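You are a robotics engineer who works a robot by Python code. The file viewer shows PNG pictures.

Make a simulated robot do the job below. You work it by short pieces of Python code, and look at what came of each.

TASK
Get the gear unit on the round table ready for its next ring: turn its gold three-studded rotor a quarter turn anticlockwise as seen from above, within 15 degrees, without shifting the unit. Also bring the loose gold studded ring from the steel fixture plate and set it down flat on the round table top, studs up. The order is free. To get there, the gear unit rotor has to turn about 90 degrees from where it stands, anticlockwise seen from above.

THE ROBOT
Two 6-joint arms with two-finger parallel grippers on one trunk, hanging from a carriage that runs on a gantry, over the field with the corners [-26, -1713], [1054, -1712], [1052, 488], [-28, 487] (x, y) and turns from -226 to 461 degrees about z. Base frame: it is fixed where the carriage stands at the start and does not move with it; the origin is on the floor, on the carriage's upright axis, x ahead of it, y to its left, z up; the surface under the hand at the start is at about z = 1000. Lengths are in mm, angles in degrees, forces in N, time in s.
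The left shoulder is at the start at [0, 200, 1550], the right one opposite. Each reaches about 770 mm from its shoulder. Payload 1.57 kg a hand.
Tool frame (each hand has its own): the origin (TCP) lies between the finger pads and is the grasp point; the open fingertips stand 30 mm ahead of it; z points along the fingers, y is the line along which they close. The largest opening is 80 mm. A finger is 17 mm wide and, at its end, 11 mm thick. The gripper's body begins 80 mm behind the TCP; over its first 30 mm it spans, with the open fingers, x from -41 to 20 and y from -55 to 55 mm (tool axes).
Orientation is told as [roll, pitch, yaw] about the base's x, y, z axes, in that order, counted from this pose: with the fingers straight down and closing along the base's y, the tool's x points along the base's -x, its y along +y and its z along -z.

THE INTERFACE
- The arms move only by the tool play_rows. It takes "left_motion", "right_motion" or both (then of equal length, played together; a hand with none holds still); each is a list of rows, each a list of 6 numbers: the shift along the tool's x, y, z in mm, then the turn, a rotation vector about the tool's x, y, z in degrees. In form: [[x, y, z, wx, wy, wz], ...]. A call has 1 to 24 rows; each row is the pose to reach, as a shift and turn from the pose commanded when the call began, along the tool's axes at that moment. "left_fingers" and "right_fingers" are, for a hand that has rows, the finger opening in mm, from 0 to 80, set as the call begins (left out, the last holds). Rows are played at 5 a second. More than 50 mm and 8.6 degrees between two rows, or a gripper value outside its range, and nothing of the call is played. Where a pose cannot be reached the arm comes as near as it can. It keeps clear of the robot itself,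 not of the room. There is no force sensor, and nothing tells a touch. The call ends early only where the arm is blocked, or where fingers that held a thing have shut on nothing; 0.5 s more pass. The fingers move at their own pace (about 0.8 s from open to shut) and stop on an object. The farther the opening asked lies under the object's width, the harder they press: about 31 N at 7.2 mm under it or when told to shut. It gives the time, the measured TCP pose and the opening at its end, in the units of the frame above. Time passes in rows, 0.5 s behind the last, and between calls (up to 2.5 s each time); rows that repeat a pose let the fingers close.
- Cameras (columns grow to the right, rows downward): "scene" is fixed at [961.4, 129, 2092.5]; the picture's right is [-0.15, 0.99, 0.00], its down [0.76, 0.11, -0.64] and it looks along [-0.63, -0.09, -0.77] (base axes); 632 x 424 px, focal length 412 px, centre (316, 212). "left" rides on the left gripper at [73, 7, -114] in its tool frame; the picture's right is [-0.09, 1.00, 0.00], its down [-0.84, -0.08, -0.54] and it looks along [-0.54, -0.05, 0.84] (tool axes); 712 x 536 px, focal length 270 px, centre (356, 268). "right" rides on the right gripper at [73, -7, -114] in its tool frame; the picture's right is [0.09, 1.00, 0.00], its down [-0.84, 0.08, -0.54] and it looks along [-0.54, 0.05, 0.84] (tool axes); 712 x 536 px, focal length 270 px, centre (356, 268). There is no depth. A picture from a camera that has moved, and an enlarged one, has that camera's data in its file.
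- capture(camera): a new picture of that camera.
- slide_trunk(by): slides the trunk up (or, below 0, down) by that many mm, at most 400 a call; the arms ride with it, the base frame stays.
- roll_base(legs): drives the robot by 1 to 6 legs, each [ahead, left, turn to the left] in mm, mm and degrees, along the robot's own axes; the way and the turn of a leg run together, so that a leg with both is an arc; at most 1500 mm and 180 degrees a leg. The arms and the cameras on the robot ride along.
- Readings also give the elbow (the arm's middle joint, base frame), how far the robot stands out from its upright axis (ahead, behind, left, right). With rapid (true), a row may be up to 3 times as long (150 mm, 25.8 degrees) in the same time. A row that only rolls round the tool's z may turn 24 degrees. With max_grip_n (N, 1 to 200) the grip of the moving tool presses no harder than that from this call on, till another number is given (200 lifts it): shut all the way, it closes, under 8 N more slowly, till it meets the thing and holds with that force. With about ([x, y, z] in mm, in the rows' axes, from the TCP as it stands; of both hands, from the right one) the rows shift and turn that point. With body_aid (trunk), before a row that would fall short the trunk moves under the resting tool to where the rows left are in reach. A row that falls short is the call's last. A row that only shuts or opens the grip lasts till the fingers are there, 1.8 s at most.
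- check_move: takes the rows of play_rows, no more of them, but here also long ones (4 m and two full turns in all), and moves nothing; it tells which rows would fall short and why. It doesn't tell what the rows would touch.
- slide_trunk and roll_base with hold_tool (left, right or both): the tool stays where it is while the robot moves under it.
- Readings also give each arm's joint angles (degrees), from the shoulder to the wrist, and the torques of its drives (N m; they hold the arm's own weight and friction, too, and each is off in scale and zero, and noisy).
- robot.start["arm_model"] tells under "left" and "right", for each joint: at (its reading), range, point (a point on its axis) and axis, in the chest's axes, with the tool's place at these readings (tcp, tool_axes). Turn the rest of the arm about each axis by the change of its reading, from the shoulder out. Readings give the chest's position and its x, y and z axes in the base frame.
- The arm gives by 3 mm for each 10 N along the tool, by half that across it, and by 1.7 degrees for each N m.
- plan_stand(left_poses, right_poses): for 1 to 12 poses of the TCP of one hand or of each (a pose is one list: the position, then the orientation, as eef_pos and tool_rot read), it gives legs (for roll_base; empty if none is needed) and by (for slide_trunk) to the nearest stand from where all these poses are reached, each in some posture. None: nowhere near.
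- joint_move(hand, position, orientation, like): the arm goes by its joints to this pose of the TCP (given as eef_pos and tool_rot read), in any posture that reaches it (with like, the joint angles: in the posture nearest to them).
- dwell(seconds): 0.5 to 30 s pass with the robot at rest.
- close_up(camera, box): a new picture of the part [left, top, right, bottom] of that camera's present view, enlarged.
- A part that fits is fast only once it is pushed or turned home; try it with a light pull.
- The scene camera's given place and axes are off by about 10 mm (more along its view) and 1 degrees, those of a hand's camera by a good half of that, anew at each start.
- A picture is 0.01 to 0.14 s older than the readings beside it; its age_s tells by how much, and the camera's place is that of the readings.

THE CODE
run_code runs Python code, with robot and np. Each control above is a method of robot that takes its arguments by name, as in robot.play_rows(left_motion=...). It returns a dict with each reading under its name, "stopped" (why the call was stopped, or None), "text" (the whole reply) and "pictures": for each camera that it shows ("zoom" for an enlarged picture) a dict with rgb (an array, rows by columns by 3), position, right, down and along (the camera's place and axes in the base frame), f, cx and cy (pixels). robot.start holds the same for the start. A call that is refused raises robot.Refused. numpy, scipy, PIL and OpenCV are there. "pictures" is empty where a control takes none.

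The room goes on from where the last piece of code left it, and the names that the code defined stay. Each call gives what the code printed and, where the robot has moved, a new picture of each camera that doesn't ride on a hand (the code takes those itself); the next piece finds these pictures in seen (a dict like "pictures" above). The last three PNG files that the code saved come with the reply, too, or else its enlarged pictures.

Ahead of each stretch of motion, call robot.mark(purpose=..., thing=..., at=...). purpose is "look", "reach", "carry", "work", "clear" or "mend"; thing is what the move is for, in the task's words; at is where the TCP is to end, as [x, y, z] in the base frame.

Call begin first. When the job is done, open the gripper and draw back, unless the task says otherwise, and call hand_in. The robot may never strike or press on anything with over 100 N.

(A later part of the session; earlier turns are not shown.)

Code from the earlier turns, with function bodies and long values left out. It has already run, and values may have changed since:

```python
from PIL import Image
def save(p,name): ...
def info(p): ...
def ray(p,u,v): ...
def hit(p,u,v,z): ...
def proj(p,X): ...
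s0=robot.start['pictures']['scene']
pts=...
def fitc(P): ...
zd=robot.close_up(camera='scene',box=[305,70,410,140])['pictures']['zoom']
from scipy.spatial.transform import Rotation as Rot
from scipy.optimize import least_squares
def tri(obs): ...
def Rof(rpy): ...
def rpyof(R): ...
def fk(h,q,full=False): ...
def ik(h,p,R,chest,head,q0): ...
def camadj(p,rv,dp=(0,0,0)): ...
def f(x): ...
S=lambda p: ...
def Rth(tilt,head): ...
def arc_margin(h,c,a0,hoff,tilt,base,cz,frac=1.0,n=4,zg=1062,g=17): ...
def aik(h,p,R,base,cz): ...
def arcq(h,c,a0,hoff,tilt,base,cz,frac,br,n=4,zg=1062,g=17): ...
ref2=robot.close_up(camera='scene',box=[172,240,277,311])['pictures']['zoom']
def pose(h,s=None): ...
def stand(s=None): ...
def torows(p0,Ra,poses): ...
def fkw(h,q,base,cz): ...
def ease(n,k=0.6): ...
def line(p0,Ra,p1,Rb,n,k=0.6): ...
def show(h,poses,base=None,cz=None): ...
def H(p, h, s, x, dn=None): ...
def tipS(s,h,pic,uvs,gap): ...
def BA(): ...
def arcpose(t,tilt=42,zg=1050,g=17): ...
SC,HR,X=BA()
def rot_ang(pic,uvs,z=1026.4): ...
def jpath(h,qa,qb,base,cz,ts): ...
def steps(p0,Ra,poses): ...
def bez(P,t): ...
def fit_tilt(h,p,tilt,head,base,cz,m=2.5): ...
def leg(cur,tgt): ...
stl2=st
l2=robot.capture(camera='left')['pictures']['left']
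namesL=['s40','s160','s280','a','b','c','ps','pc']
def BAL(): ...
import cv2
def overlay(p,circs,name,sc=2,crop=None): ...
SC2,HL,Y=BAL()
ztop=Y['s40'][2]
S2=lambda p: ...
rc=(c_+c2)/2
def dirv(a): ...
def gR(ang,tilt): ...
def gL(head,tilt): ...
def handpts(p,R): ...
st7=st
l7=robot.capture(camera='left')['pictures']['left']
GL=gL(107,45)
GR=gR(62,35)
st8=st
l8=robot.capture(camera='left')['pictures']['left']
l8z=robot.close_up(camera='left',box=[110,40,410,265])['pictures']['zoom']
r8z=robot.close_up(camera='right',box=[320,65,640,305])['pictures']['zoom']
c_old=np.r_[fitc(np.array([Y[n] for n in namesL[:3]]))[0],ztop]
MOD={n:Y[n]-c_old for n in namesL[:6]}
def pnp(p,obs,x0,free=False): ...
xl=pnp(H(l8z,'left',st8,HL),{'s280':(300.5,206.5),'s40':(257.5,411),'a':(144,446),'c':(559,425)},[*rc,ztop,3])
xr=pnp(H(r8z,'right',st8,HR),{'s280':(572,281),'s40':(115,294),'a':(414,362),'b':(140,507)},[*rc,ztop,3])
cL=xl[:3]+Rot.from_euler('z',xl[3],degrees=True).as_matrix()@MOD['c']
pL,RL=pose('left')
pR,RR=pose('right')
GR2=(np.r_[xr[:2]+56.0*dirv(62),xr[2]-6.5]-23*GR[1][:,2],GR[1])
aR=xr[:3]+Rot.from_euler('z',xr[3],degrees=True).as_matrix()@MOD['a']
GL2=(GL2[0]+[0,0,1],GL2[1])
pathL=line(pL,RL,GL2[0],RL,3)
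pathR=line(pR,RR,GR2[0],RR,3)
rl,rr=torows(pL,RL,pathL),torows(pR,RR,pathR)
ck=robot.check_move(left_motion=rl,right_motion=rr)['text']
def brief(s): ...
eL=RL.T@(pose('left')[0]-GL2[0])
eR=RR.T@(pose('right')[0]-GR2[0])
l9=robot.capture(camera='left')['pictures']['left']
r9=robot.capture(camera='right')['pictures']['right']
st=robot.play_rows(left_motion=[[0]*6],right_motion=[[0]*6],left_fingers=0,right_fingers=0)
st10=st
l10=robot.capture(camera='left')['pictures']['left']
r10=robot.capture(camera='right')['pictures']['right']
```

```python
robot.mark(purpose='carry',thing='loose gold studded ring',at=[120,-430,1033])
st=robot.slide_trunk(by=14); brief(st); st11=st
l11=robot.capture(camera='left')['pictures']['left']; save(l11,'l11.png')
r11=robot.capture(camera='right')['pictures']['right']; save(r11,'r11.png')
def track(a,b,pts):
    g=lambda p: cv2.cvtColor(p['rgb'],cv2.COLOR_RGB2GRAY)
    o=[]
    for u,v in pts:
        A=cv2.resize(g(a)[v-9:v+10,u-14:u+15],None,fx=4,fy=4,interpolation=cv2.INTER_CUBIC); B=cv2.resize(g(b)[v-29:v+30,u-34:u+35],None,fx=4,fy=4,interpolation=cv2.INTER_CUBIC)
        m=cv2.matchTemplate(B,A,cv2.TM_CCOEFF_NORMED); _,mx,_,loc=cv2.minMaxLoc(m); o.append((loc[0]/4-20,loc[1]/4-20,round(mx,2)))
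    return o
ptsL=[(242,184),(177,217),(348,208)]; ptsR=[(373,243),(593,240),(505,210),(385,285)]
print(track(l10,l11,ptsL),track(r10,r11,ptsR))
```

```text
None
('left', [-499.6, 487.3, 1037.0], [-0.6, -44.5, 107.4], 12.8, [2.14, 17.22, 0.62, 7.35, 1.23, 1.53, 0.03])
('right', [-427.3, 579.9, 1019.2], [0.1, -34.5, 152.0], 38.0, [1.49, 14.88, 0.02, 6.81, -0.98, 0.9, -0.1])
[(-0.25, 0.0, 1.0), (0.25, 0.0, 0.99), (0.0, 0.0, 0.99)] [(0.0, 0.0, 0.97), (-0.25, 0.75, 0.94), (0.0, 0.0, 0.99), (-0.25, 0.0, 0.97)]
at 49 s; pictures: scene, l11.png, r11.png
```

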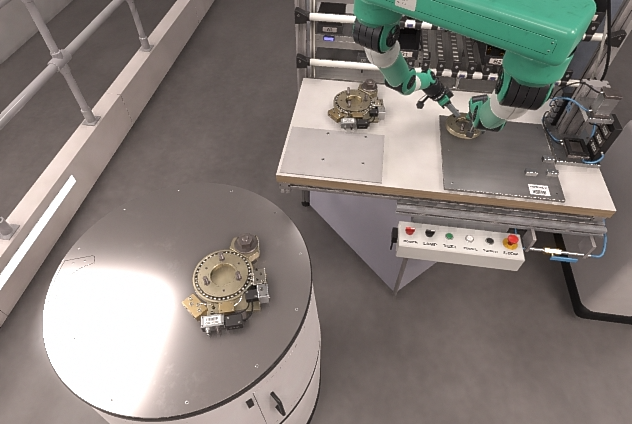

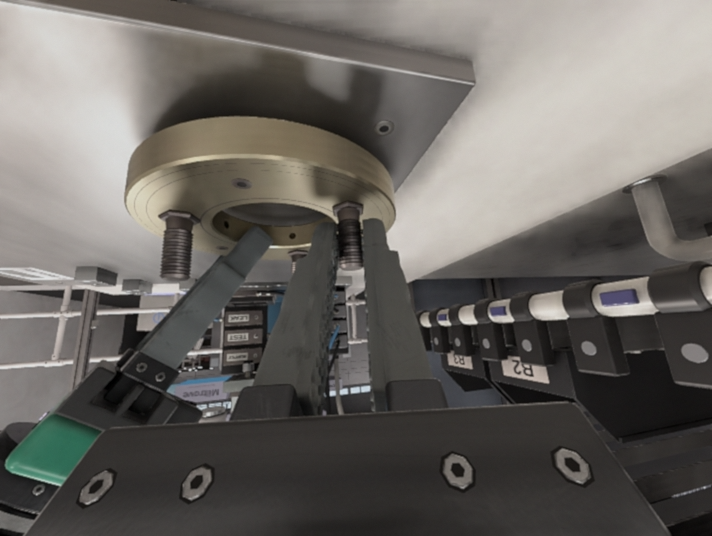

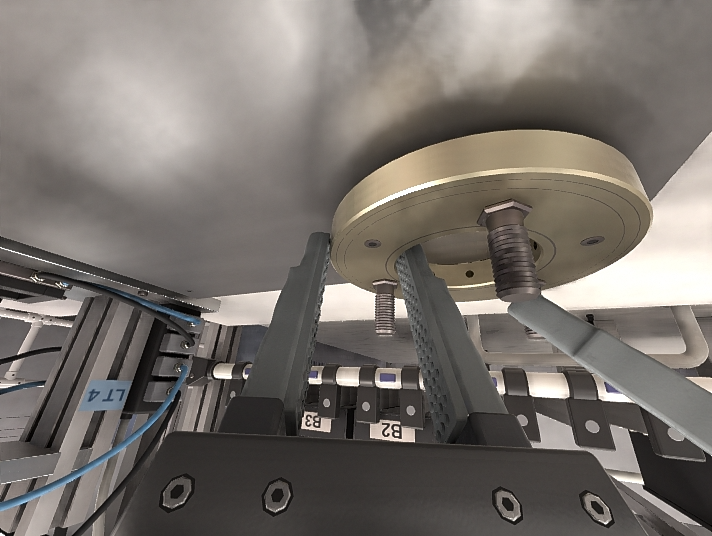

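```python
st=robot.slide_trunk(by=85); brief(st); st12=st; print(st['robot x, y, heading'],st['trunk travel left (down, up)'])
l12=robot.capture(camera='left')['pictures']['left']; r12=robot.capture(camera='right')['pictures']['right']
Image.fromarray(np.hstack([l12['rgb'],r12['rgb']])).save('h12.png')
print(track(l10,l12,ptsL),track(r10,r12,ptsR))
p10,R10=pose('left',st10); ringL=R10.T@(np.array([-470.5,537,992.5])-p10)
p,R=pose('left'); ringW=p+R@ringL; cur=np.array(st['robot x, y, heading'])
Rz=lambda a: Rot.from_euler('z',a,degrees=True).as_matrix()[:2,:2]
rb=Rz(cur[2]).T@(ringW[:2]-cur[:2]); print(ringW,rb)
goal=np.array([190,-480]); tgt=np.r_[goal-Rz(261)@rb,261]; lg=leg(cur,tgt); print(tgt,lg)
circ=[]
for t in np.linspace(0.001,1,11):
    th=np.radians(lg[2])*t; a=np.radians(cur[2])+th/2; k=np.sin(th/2)/(th/2)*t
    b=cur[:2]+k*np.array([np.cos(a)*lg[0]-np.sin(a)*lg[1],np.sin(a)*lg[0]+np.cos(a)*lg[1]]); w=b+Rz(cur[2]+lg[2]*t)@rb; print(b.round(),w.round())
print('shelf bar',tri([(H(l7,'left',st7,HL),537,226),(H(l8,'left',st8,HL),610,276),(H(l2,'left',stl2,HL),590,287)]))
print('other unit',rot_ang(zd,[(267,185),(369,146),(261,107)],1025),hit(S(zd),391,68,1028))
P=np.array([hit(S(s0),u,v,1001) for u,v in pts]); print(fitc(P)[:2])
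zt_=robot.close_up(camera='scene',box=[40,170,320,330])['pictures']['zoom']; overlay(S(zt_),[(goal,75,1001,(255,0,0))],'ov.png',2)
```

```text
None
('left', [-499.8, 487.3, 1121.6], [-0.3, -44.7, 107.2], 12.8, [2.07, 17.33, 0.61, 7.28, 1.47, 1.43, 0.04])
('right', [-428.0, 579.7, 1104.3], [0.1, -34.7, 152.0], 37.8, [1.81, 15.14, 0.04, 6.94, -0.75, 0.91, -0.08])
[-11.8, 300.8, 149.5] [-632.0, 4.0]
[(0.0, 0.0, 0.99), (0.75, 0.25, 0.98), (0.0, 0.0, 0.97)] [(0.0, -0.25, 0.95), (0.0, 1.0, 0.95), (0.5, 0.0, 0.98), (0.0, 0.0, 0.84)]
[-465.75760644  536.15112563 1089.88134672] [510.59283633  27.61550764]
[242.59880229  28.6266084  261.        ] [-134.2, 417.5, 111.5]
[-12. 300.] [-466.  535.]
[-17. 257.] [-508.  399.]
[-14. 213.] [-523.  258.]
[ -3. 171.] [-511.  117.]
[ 17. 132.] [-471.  -20.]
[44. 97.] [-406. -146.]
[76. 68.] [-318. -257.]
[114.  46.] [-210. -349.]
[156.  32.] [ -86. -419.]
[199.  26.] [  49. -463.]
[243.  29.] [ 190. -480.]
shelf bar (array([-728.03628486,  527.15923805, 1058.86538254]), [1.6, 2.2, 1.2])
other unit (array([-577.7,   69. ]), np.float64(52.8), array([ -17.9,   97.5, -146. ])) [-680.60580359  130.87119734 1028.        ]
(array([ 398.44878798, -358.70780376]), np.float64(386.00066394051146))
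at 51 s; pictures: scene, h12.png, ov.png
```

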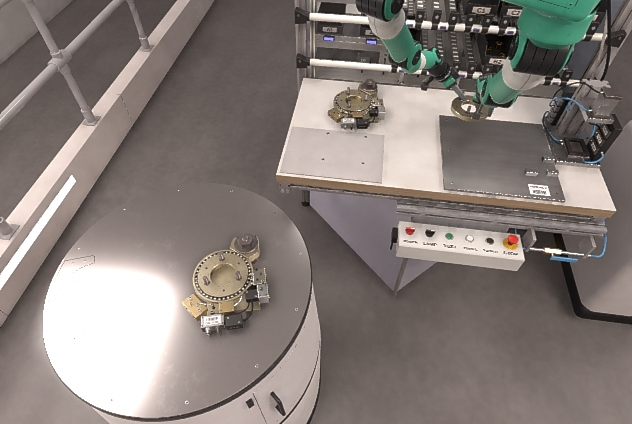

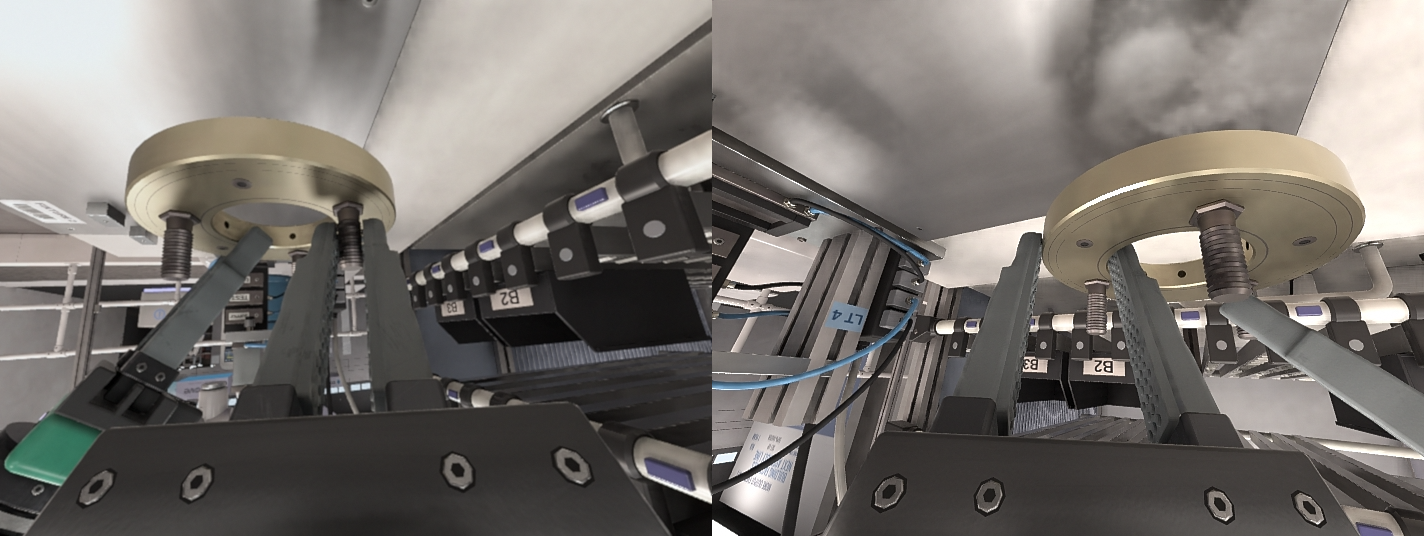

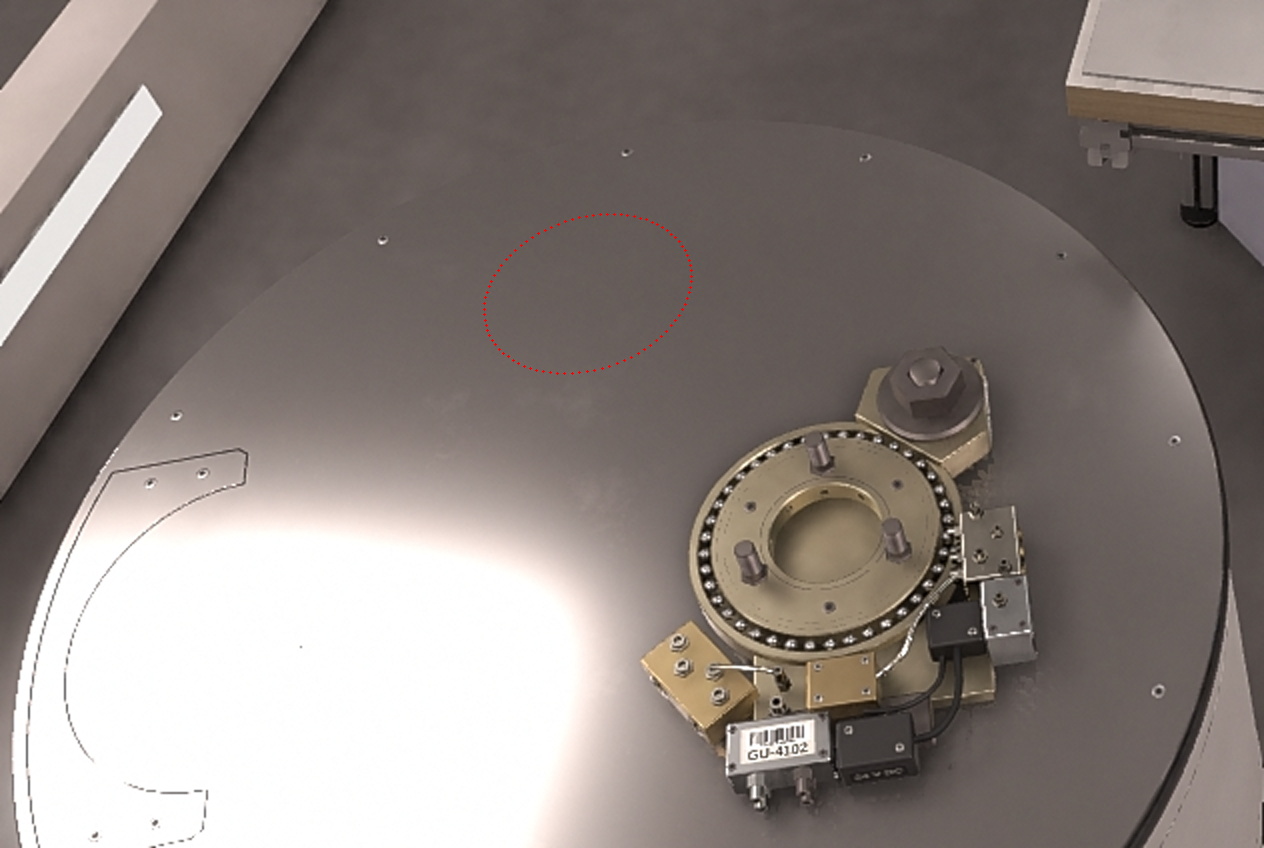

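```python
goal=np.array([200,-478]); tgt=np.r_[goal-Rz(261)@rb,261]; lg=leg(cur,tgt)
pRb=Rz(cur[2]).T@(pose('right')[0][:2]-cur[:2]); atR=np.r_[tgt[:2]+Rz(261)@pRb,1032].round().tolist()
robot.mark(purpose='carry',thing='loose gold studded ring',at=atR)
st=robot.roll_base(legs=[lg]); brief(st); st13=st; print(st['t'],st['robot x, y, heading'],st['chest position'])
l13=robot.capture(camera='left')['pictures']['left']; r13=robot.capture(camera='right')['pictures']['right']
Image.fromarray(np.hstack([l13['rgb'],r13['rgb']])).save('h13.png')
print(track(l10,l13,ptsL),track(r10,r13,ptsR))
p,R=pose('left'); ringW=p+R@ringL; print(ringW, R@R10.T@[0,0,1])
s13=robot.close_up(camera='scene',box=[110,165,290,285])['pictures']['zoom']; save(s13,'s13.png')
```

```text
None
('left', [242.8, -494.8, 1121.8], [-0.3, -44.5, -142.8], 12.8, [2.81, 18.29, 0.58, 7.17, 1.35, 2.11, 0.15])
('right', [131.2, -459.1, 1104.7], [-0.6, -34.8, -97.6], 37.8, [1.69, 15.17, 0.01, 6.39, -0.73, 0.72, 0.06])
55.9 [248.8, 26.2, -100.3] [249.6, 26.2, 1632.3]
[(1.0, -1.0, 0.89), (-3.25, -1.0, 0.73), (-12.25, -12.5, 0.42)] [(-0.25, -0.75, 0.95), (0.25, 2.0, 0.93), (-0.5, 0.75, 0.82), (-1.0, -5.0, 0.41)]
[ 185.34014182 -479.45160769 1089.95378277] [-0.0047179  -0.00822922  0.99995501]
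at 56 s; pictures: scene, h13.png, s13.png
```

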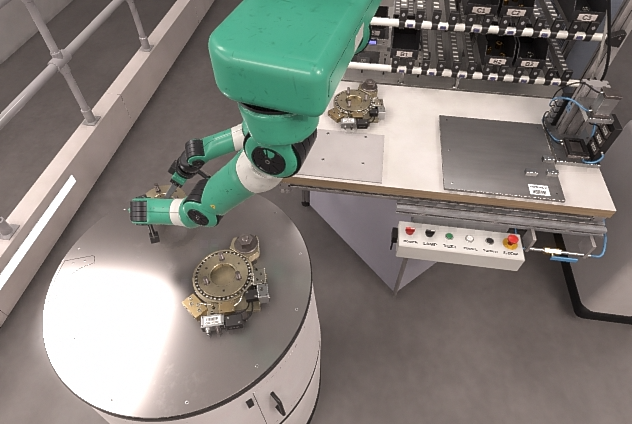

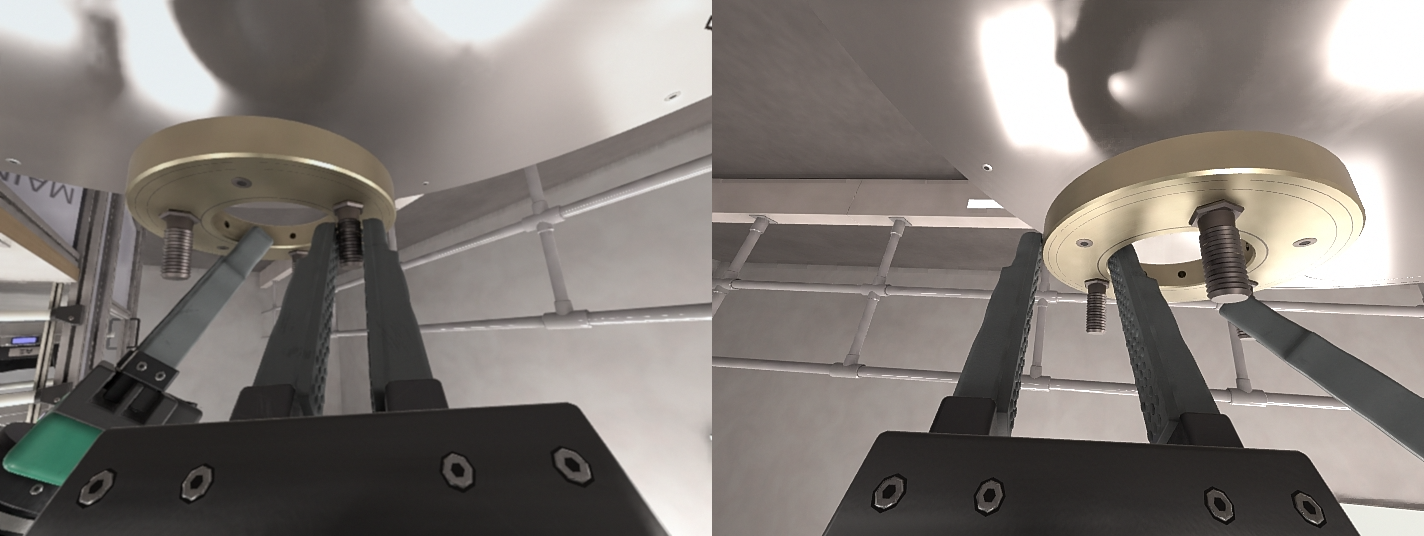

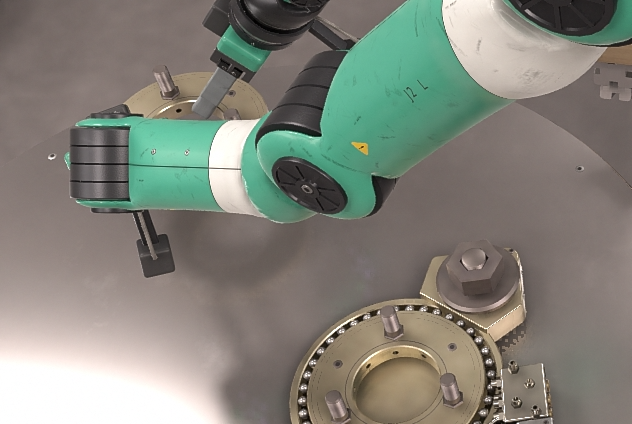

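```python
st=robot.slide_trunk(by=-71); brief(st); st14=st
l14=robot.capture(camera='left')['pictures']['left']; r14=robot.capture(camera='right')['pictures']['right']
Image.fromarray(np.hstack([l14['rgb'],r14['rgb']])).save('h14.png')
p,R=pose('left'); print(p+R@ringL)
s14=robot.close_up(camera='scene',box=[110,185,230,265])['pictures']['zoom']; save(s14,'s14.png')
```

```text
None
('left', [243.6, -495.0, 1053.6], [0.0, -44.4, -143.2], 12.7, [1.18, 14.8, 0.54, 5.28, 1.17, 0.9, 0.05])
('right', [132.4, -458.6, 1035.7], [-0.6, -34.8, -97.6], 37.8, [0.69, 15.03, 0.23, 5.85, -0.48, 1.09, -0.1])
[ 186.30769018 -479.52327345 1021.51492293]
at 57 s; pictures: scene, h14.png, s14.png
```

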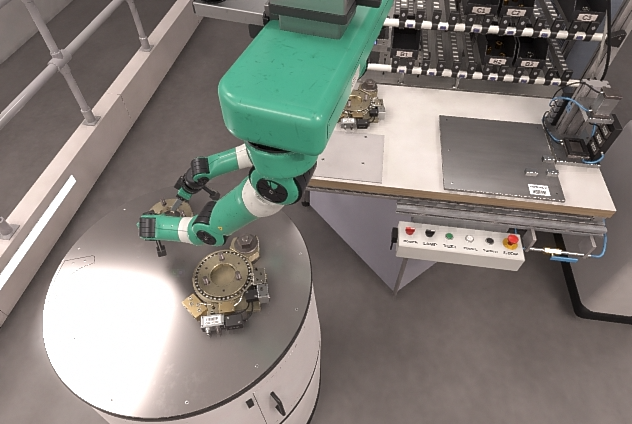

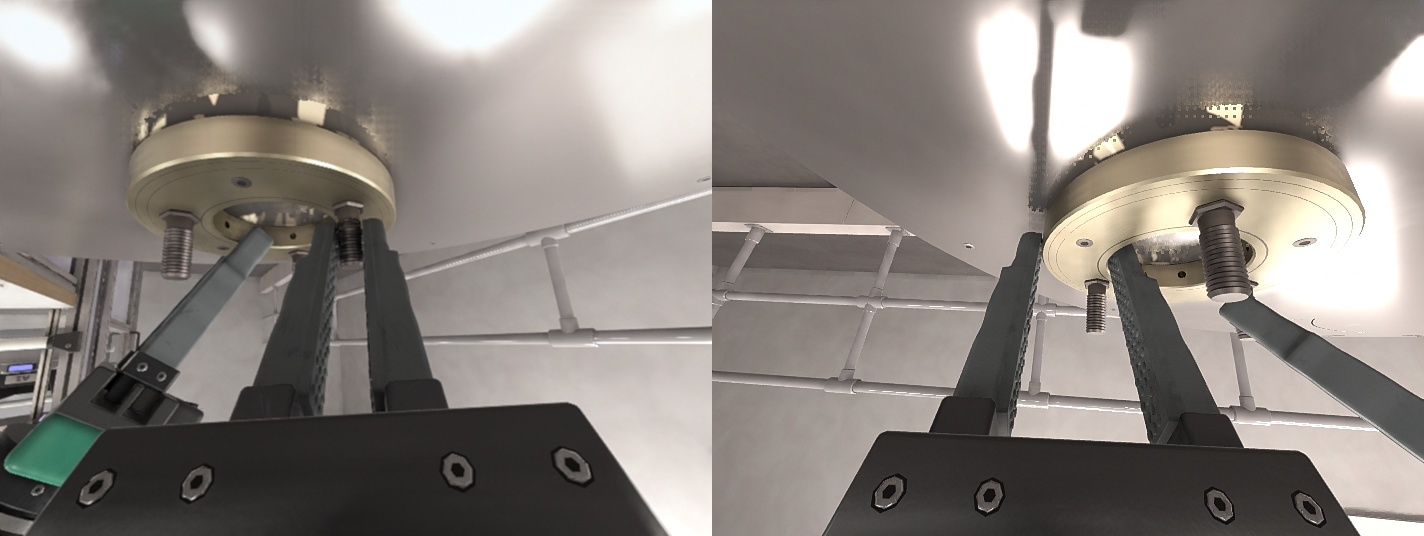

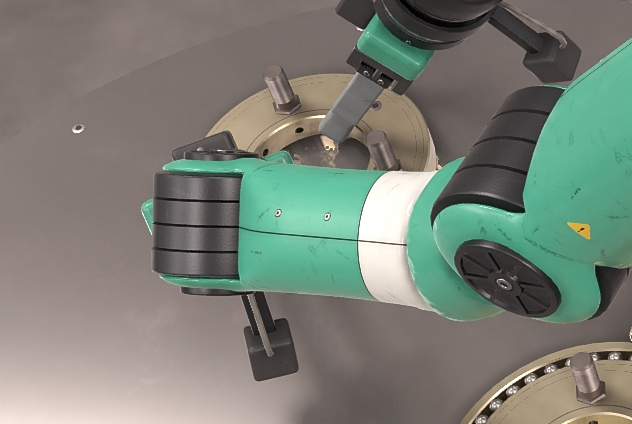

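```python
st=robot.slide_trunk(by=-3); brief(st); st15=st
tq=st['left_joint torques'][1]+st['right_joint torques'][1]; print(tq)
l15=robot.capture(camera='left')['pictures']['left']; r15=robot.capture(camera='right')['pictures']['right']
Image.fromarray(np.hstack([l15['rgb'],r15['rgb']])).save('h15.png')
if tq<26.5:
    robot.mark(purpose='clear',thing='loose gold studded ring',at=(pose('right')[0]+[0,0,75]).round().tolist())
    st=robot.play_rows(left_motion=[[0]*6],right_motion=[[0]*6],left_fingers=38,right_fingers=54); brief(st)
    l16=robot.capture(camera='left')['pictures']['left']; r16=robot.capture(camera='right')['pictures']['right']
    Image.fromarray(np.hstack([l16['rgb'],r16['rgb']])).save('h16.png')
    assert st['left_finger_gap']>34 and st['right_finger_gap']>50
    st=robot.slide_trunk(by=75); brief(st); st17=st
    l17=robot.capture(camera='left')['pictures']['left']; r17=robot.capture(camera='right')['pictures']['right']
    Image.fromarray(np.hstack([l17['rgb'],r17['rgb']])).save('h17.png')
```

```text
None
('left', [243.3, -495.3, 1053.5], [0.0, -44.7, -143.3], 12.7, [1.08, 11.79, 0.58, 2.82, 0.35, 0.48, -0.11])
('right', [132.9, -460.0, 1034.6], [-0.6, -34.9, -97.6], 37.8, [-0.14, 11.32, 0.13, 3.25, 0.18, 0.73, -0.01])
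23.11
None
('left', [242.8, -497.7, 1050.1], [-0.4, -44.7, -142.8], 38.0, [0.65, 11.19, 0.61, 3.77, 0.5, 0.17, 0.04])
('right', [130.2, -460.4, 1031.2], [-0.6, -34.9, -97.6], 53.8, [0.2, 11.43, 0.13, 4.43, -0.13, 0.45, -0.01])
None
('left', [242.8, -495.6, 1123.8], [-0.6, -44.7, -142.7], 38.0, [0.1, 11.05, 0.61, 3.75, 0.52, 0.19, 0.04])
('right', [131.3, -460.7, 1105.8], [-0.6, -34.9, -97.5], 53.8, [0.4, 11.89, 0.05, 4.71, -0.08, 0.37, -0.07])
at 60 s; pictures: scene, h15.png, h16.png, h17.png
```

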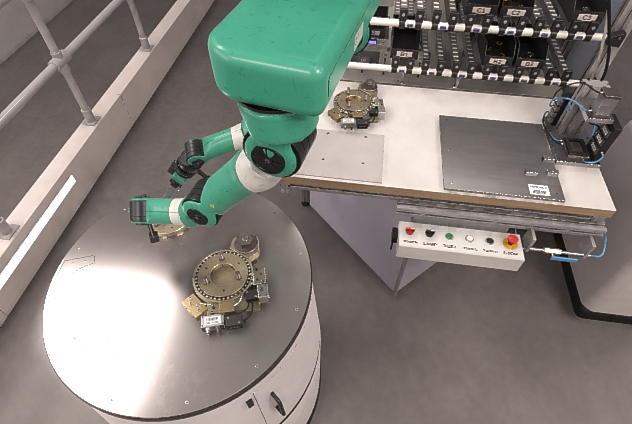

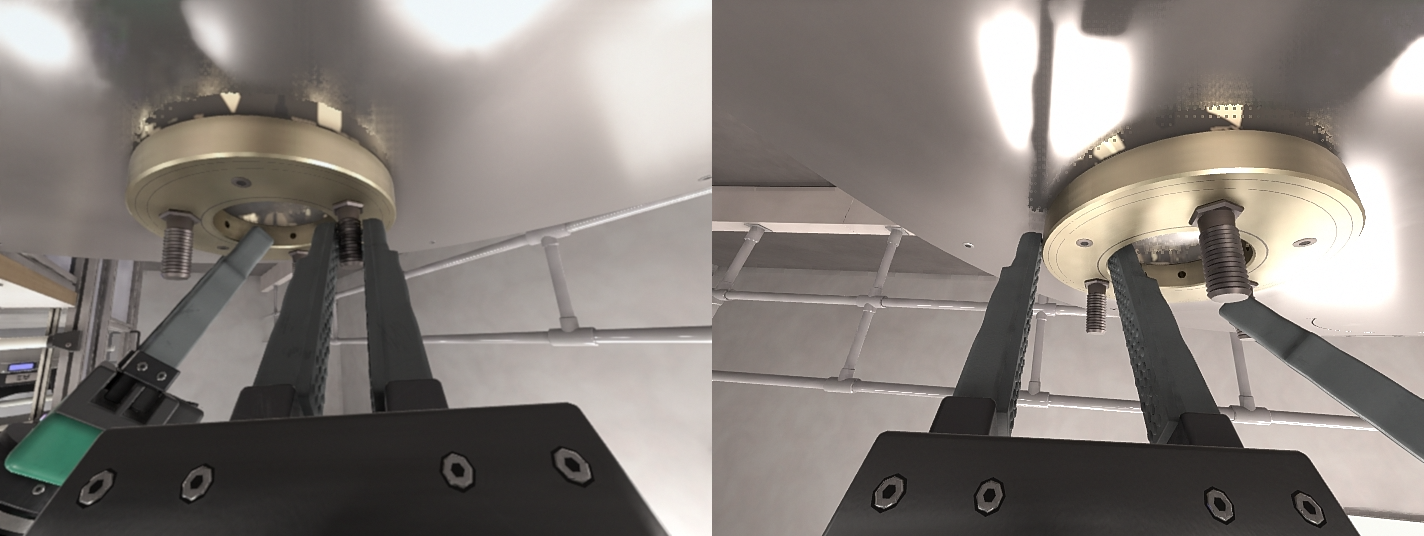

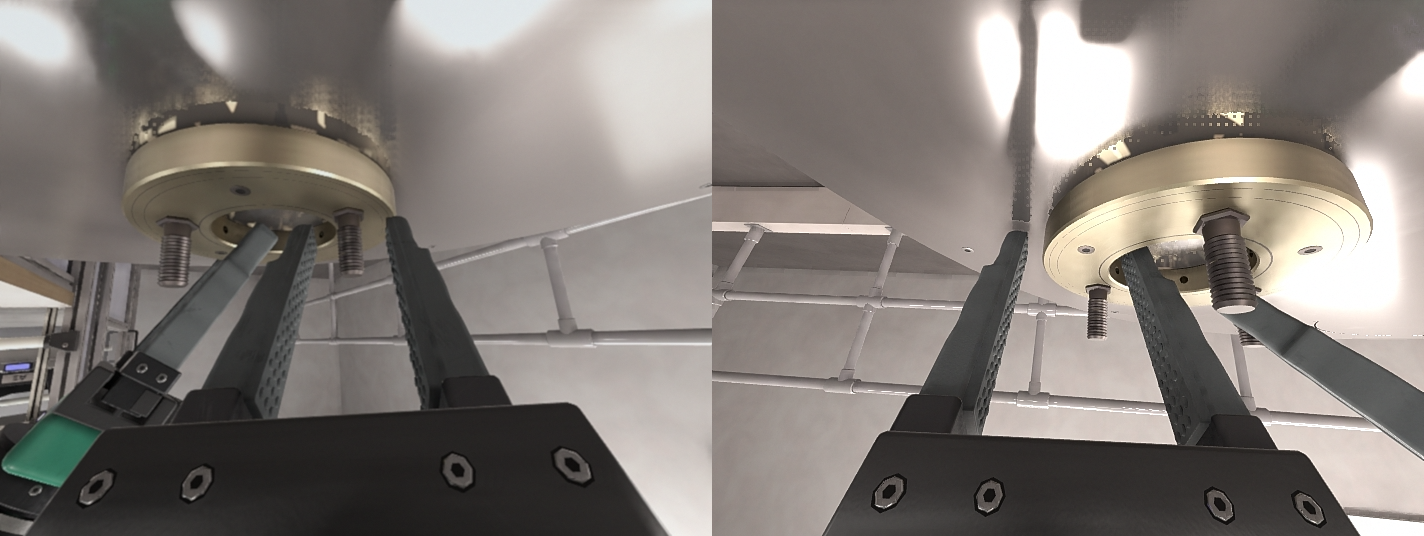

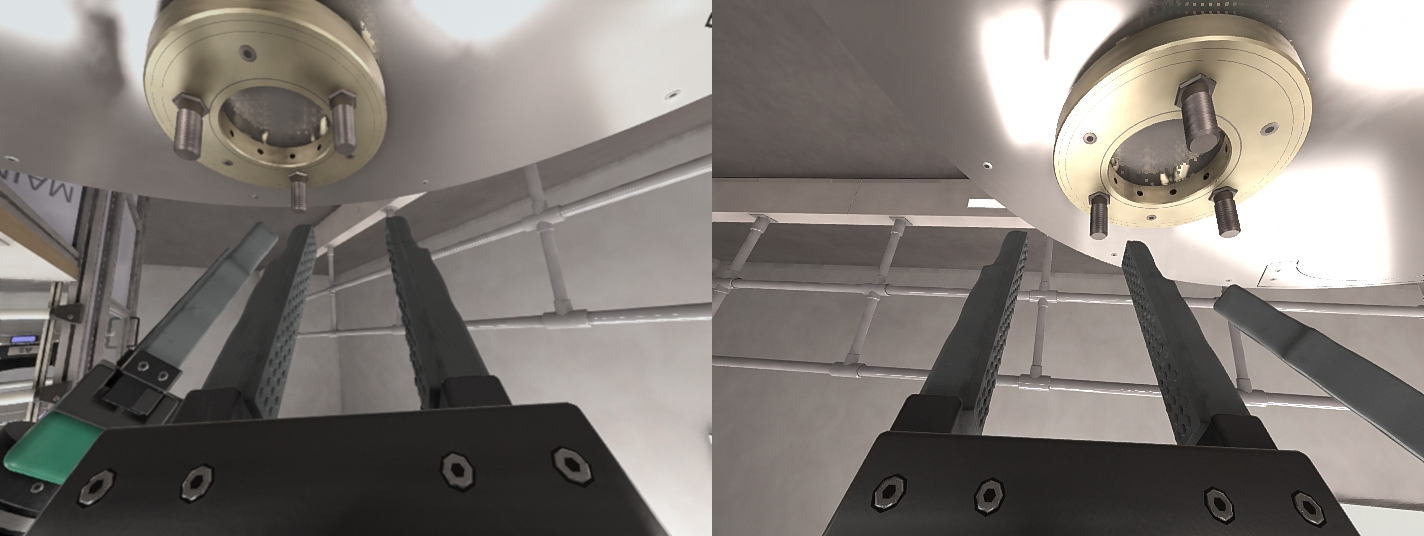

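```python
base,cz=stand(); n=10; rows={}
for h in ('left','right'):
    p,R=pose(h); q=np.array(st[h+'_joint angles']); off=p-fkw(h,q,base,cz)[0]
    path=[(a+off,b) for a,b in jpath(h,q,[0,13,0,95,0,-52,0],base,cz,ease(n))]
    print(h,[a.round().tolist() for a,b in path],steps(p,R,path)); rows[h]=torows(p,R,path)
    assert min(a[2] for a,b in path)>p[2]-6
ck=robot.check_move(left_motion=rows['left'],right_motion=rows['right'])['text']; print(ck); assert 'every row' in ck
robot.mark(purpose='clear',thing='loose gold studded ring',at=path[-1][0].round().tolist())
st=robot.play_rows(left_motion=rows['left'],right_motion=rows['right'],left_fingers=80,right_fingers=80); brief(st)
f1=robot.close_up(camera='scene',box=[172,240,277,311])['pictures']['zoom']; save(f1,'f1.png')
f2=robot.close_up(camera='scene',box=[100,175,310,340])['pictures']['zoom']; save(f2,'f2.png')
f3=robot.close_up(camera='scene',box=[305,70,410,140])['pictures']['zoom']; save(f3,'f3.png')
print('housing shift px',track(ref2,f1,[(113,348),(533,202),(452,310),(296,380),(537,291)]))
```

```text
left [[247.0, -499.0, 1128.0], [253.0, -504.0, 1134.0], [262.0, -509.0, 1144.0], [273.0, -515.0, 1157.0], [287.0, -520.0, 1173.0], [302.0, -523.0, 1192.0], [318.0, -525.0, 1213.0], [333.0, -525.0, 1233.0], [345.0, -524.0, 1250.0], [354.0, -522.0, 1262.0]] [(6, 1.7), (10, 2.7), (14, 3.7), (18, 4.7), (22, 5.5), (25, 6.1), (26, 6.3), (25, 5.9), (21, 5.0), (15, 3.5)]
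right [[121.0, -465.0, 1112.0], [106.0, -471.0, 1122.0], [87.0, -476.0, 1136.0], [65.0, -480.0, 1153.0], [42.0, -480.0, 1172.0], [19.0, -478.0, 1194.0], [-1.0, -472.0, 1215.0], [-18.0, -465.0, 1235.0], [-31.0, -458.0, 1251.0], [-39.0, -452.0, 1263.0]] [(13, 1.1), (19, 1.7), (24, 2.1), (28, 2.5), (30, 2.7), (31, 2.8), (30, 2.8), (27, 2.6), (22, 2.2), (15, 1.5)]
every row is in reach
None
('left', [354.8, -520.4, 1262.8], [0.2, -56.2, -100.6], 79.9, [0.01, 8.32, 0.61, 4.06, 0.07, 1.02, 0.01])
('right', [-40.9, -452.4, 1262.7], [0.3, -55.8, -100.3], 79.7, [0.27, 8.65, -0.05, 5.32, -0.01, 0.92, 0.04])
housing shift px [(0.0, 0.0, 0.97), (0.0, 0.0, 0.95), (0.0, 0.0, 0.98), (0.0, 0.0, 0.9), (0.0, -0.25, 0.83)]
at 63 s; pictures: scene, f1.png, f2.png, f3.png
```

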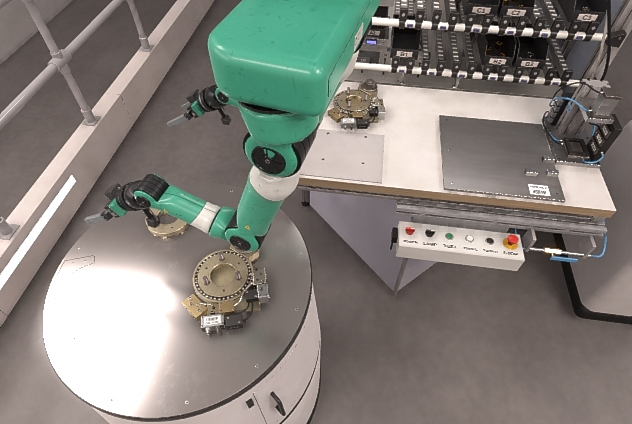

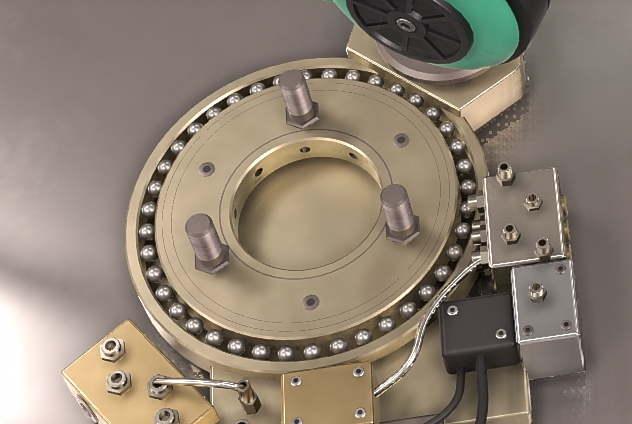

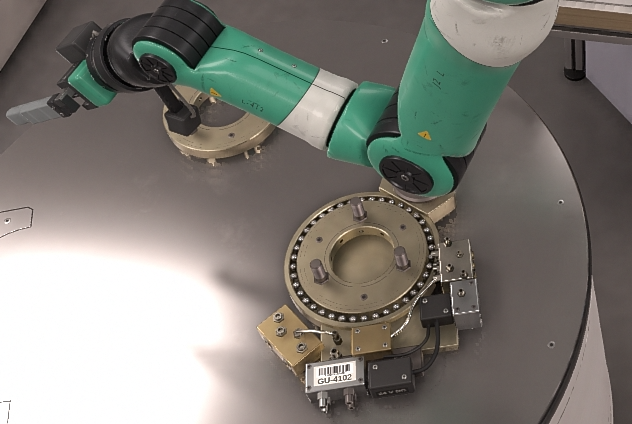

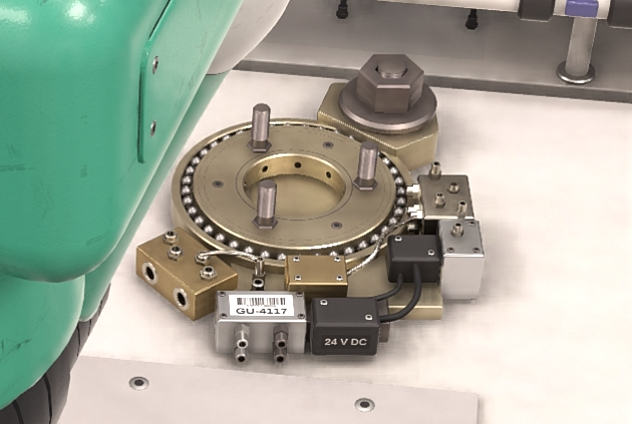

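Request:
hand_in()

```text
Handed in.
```

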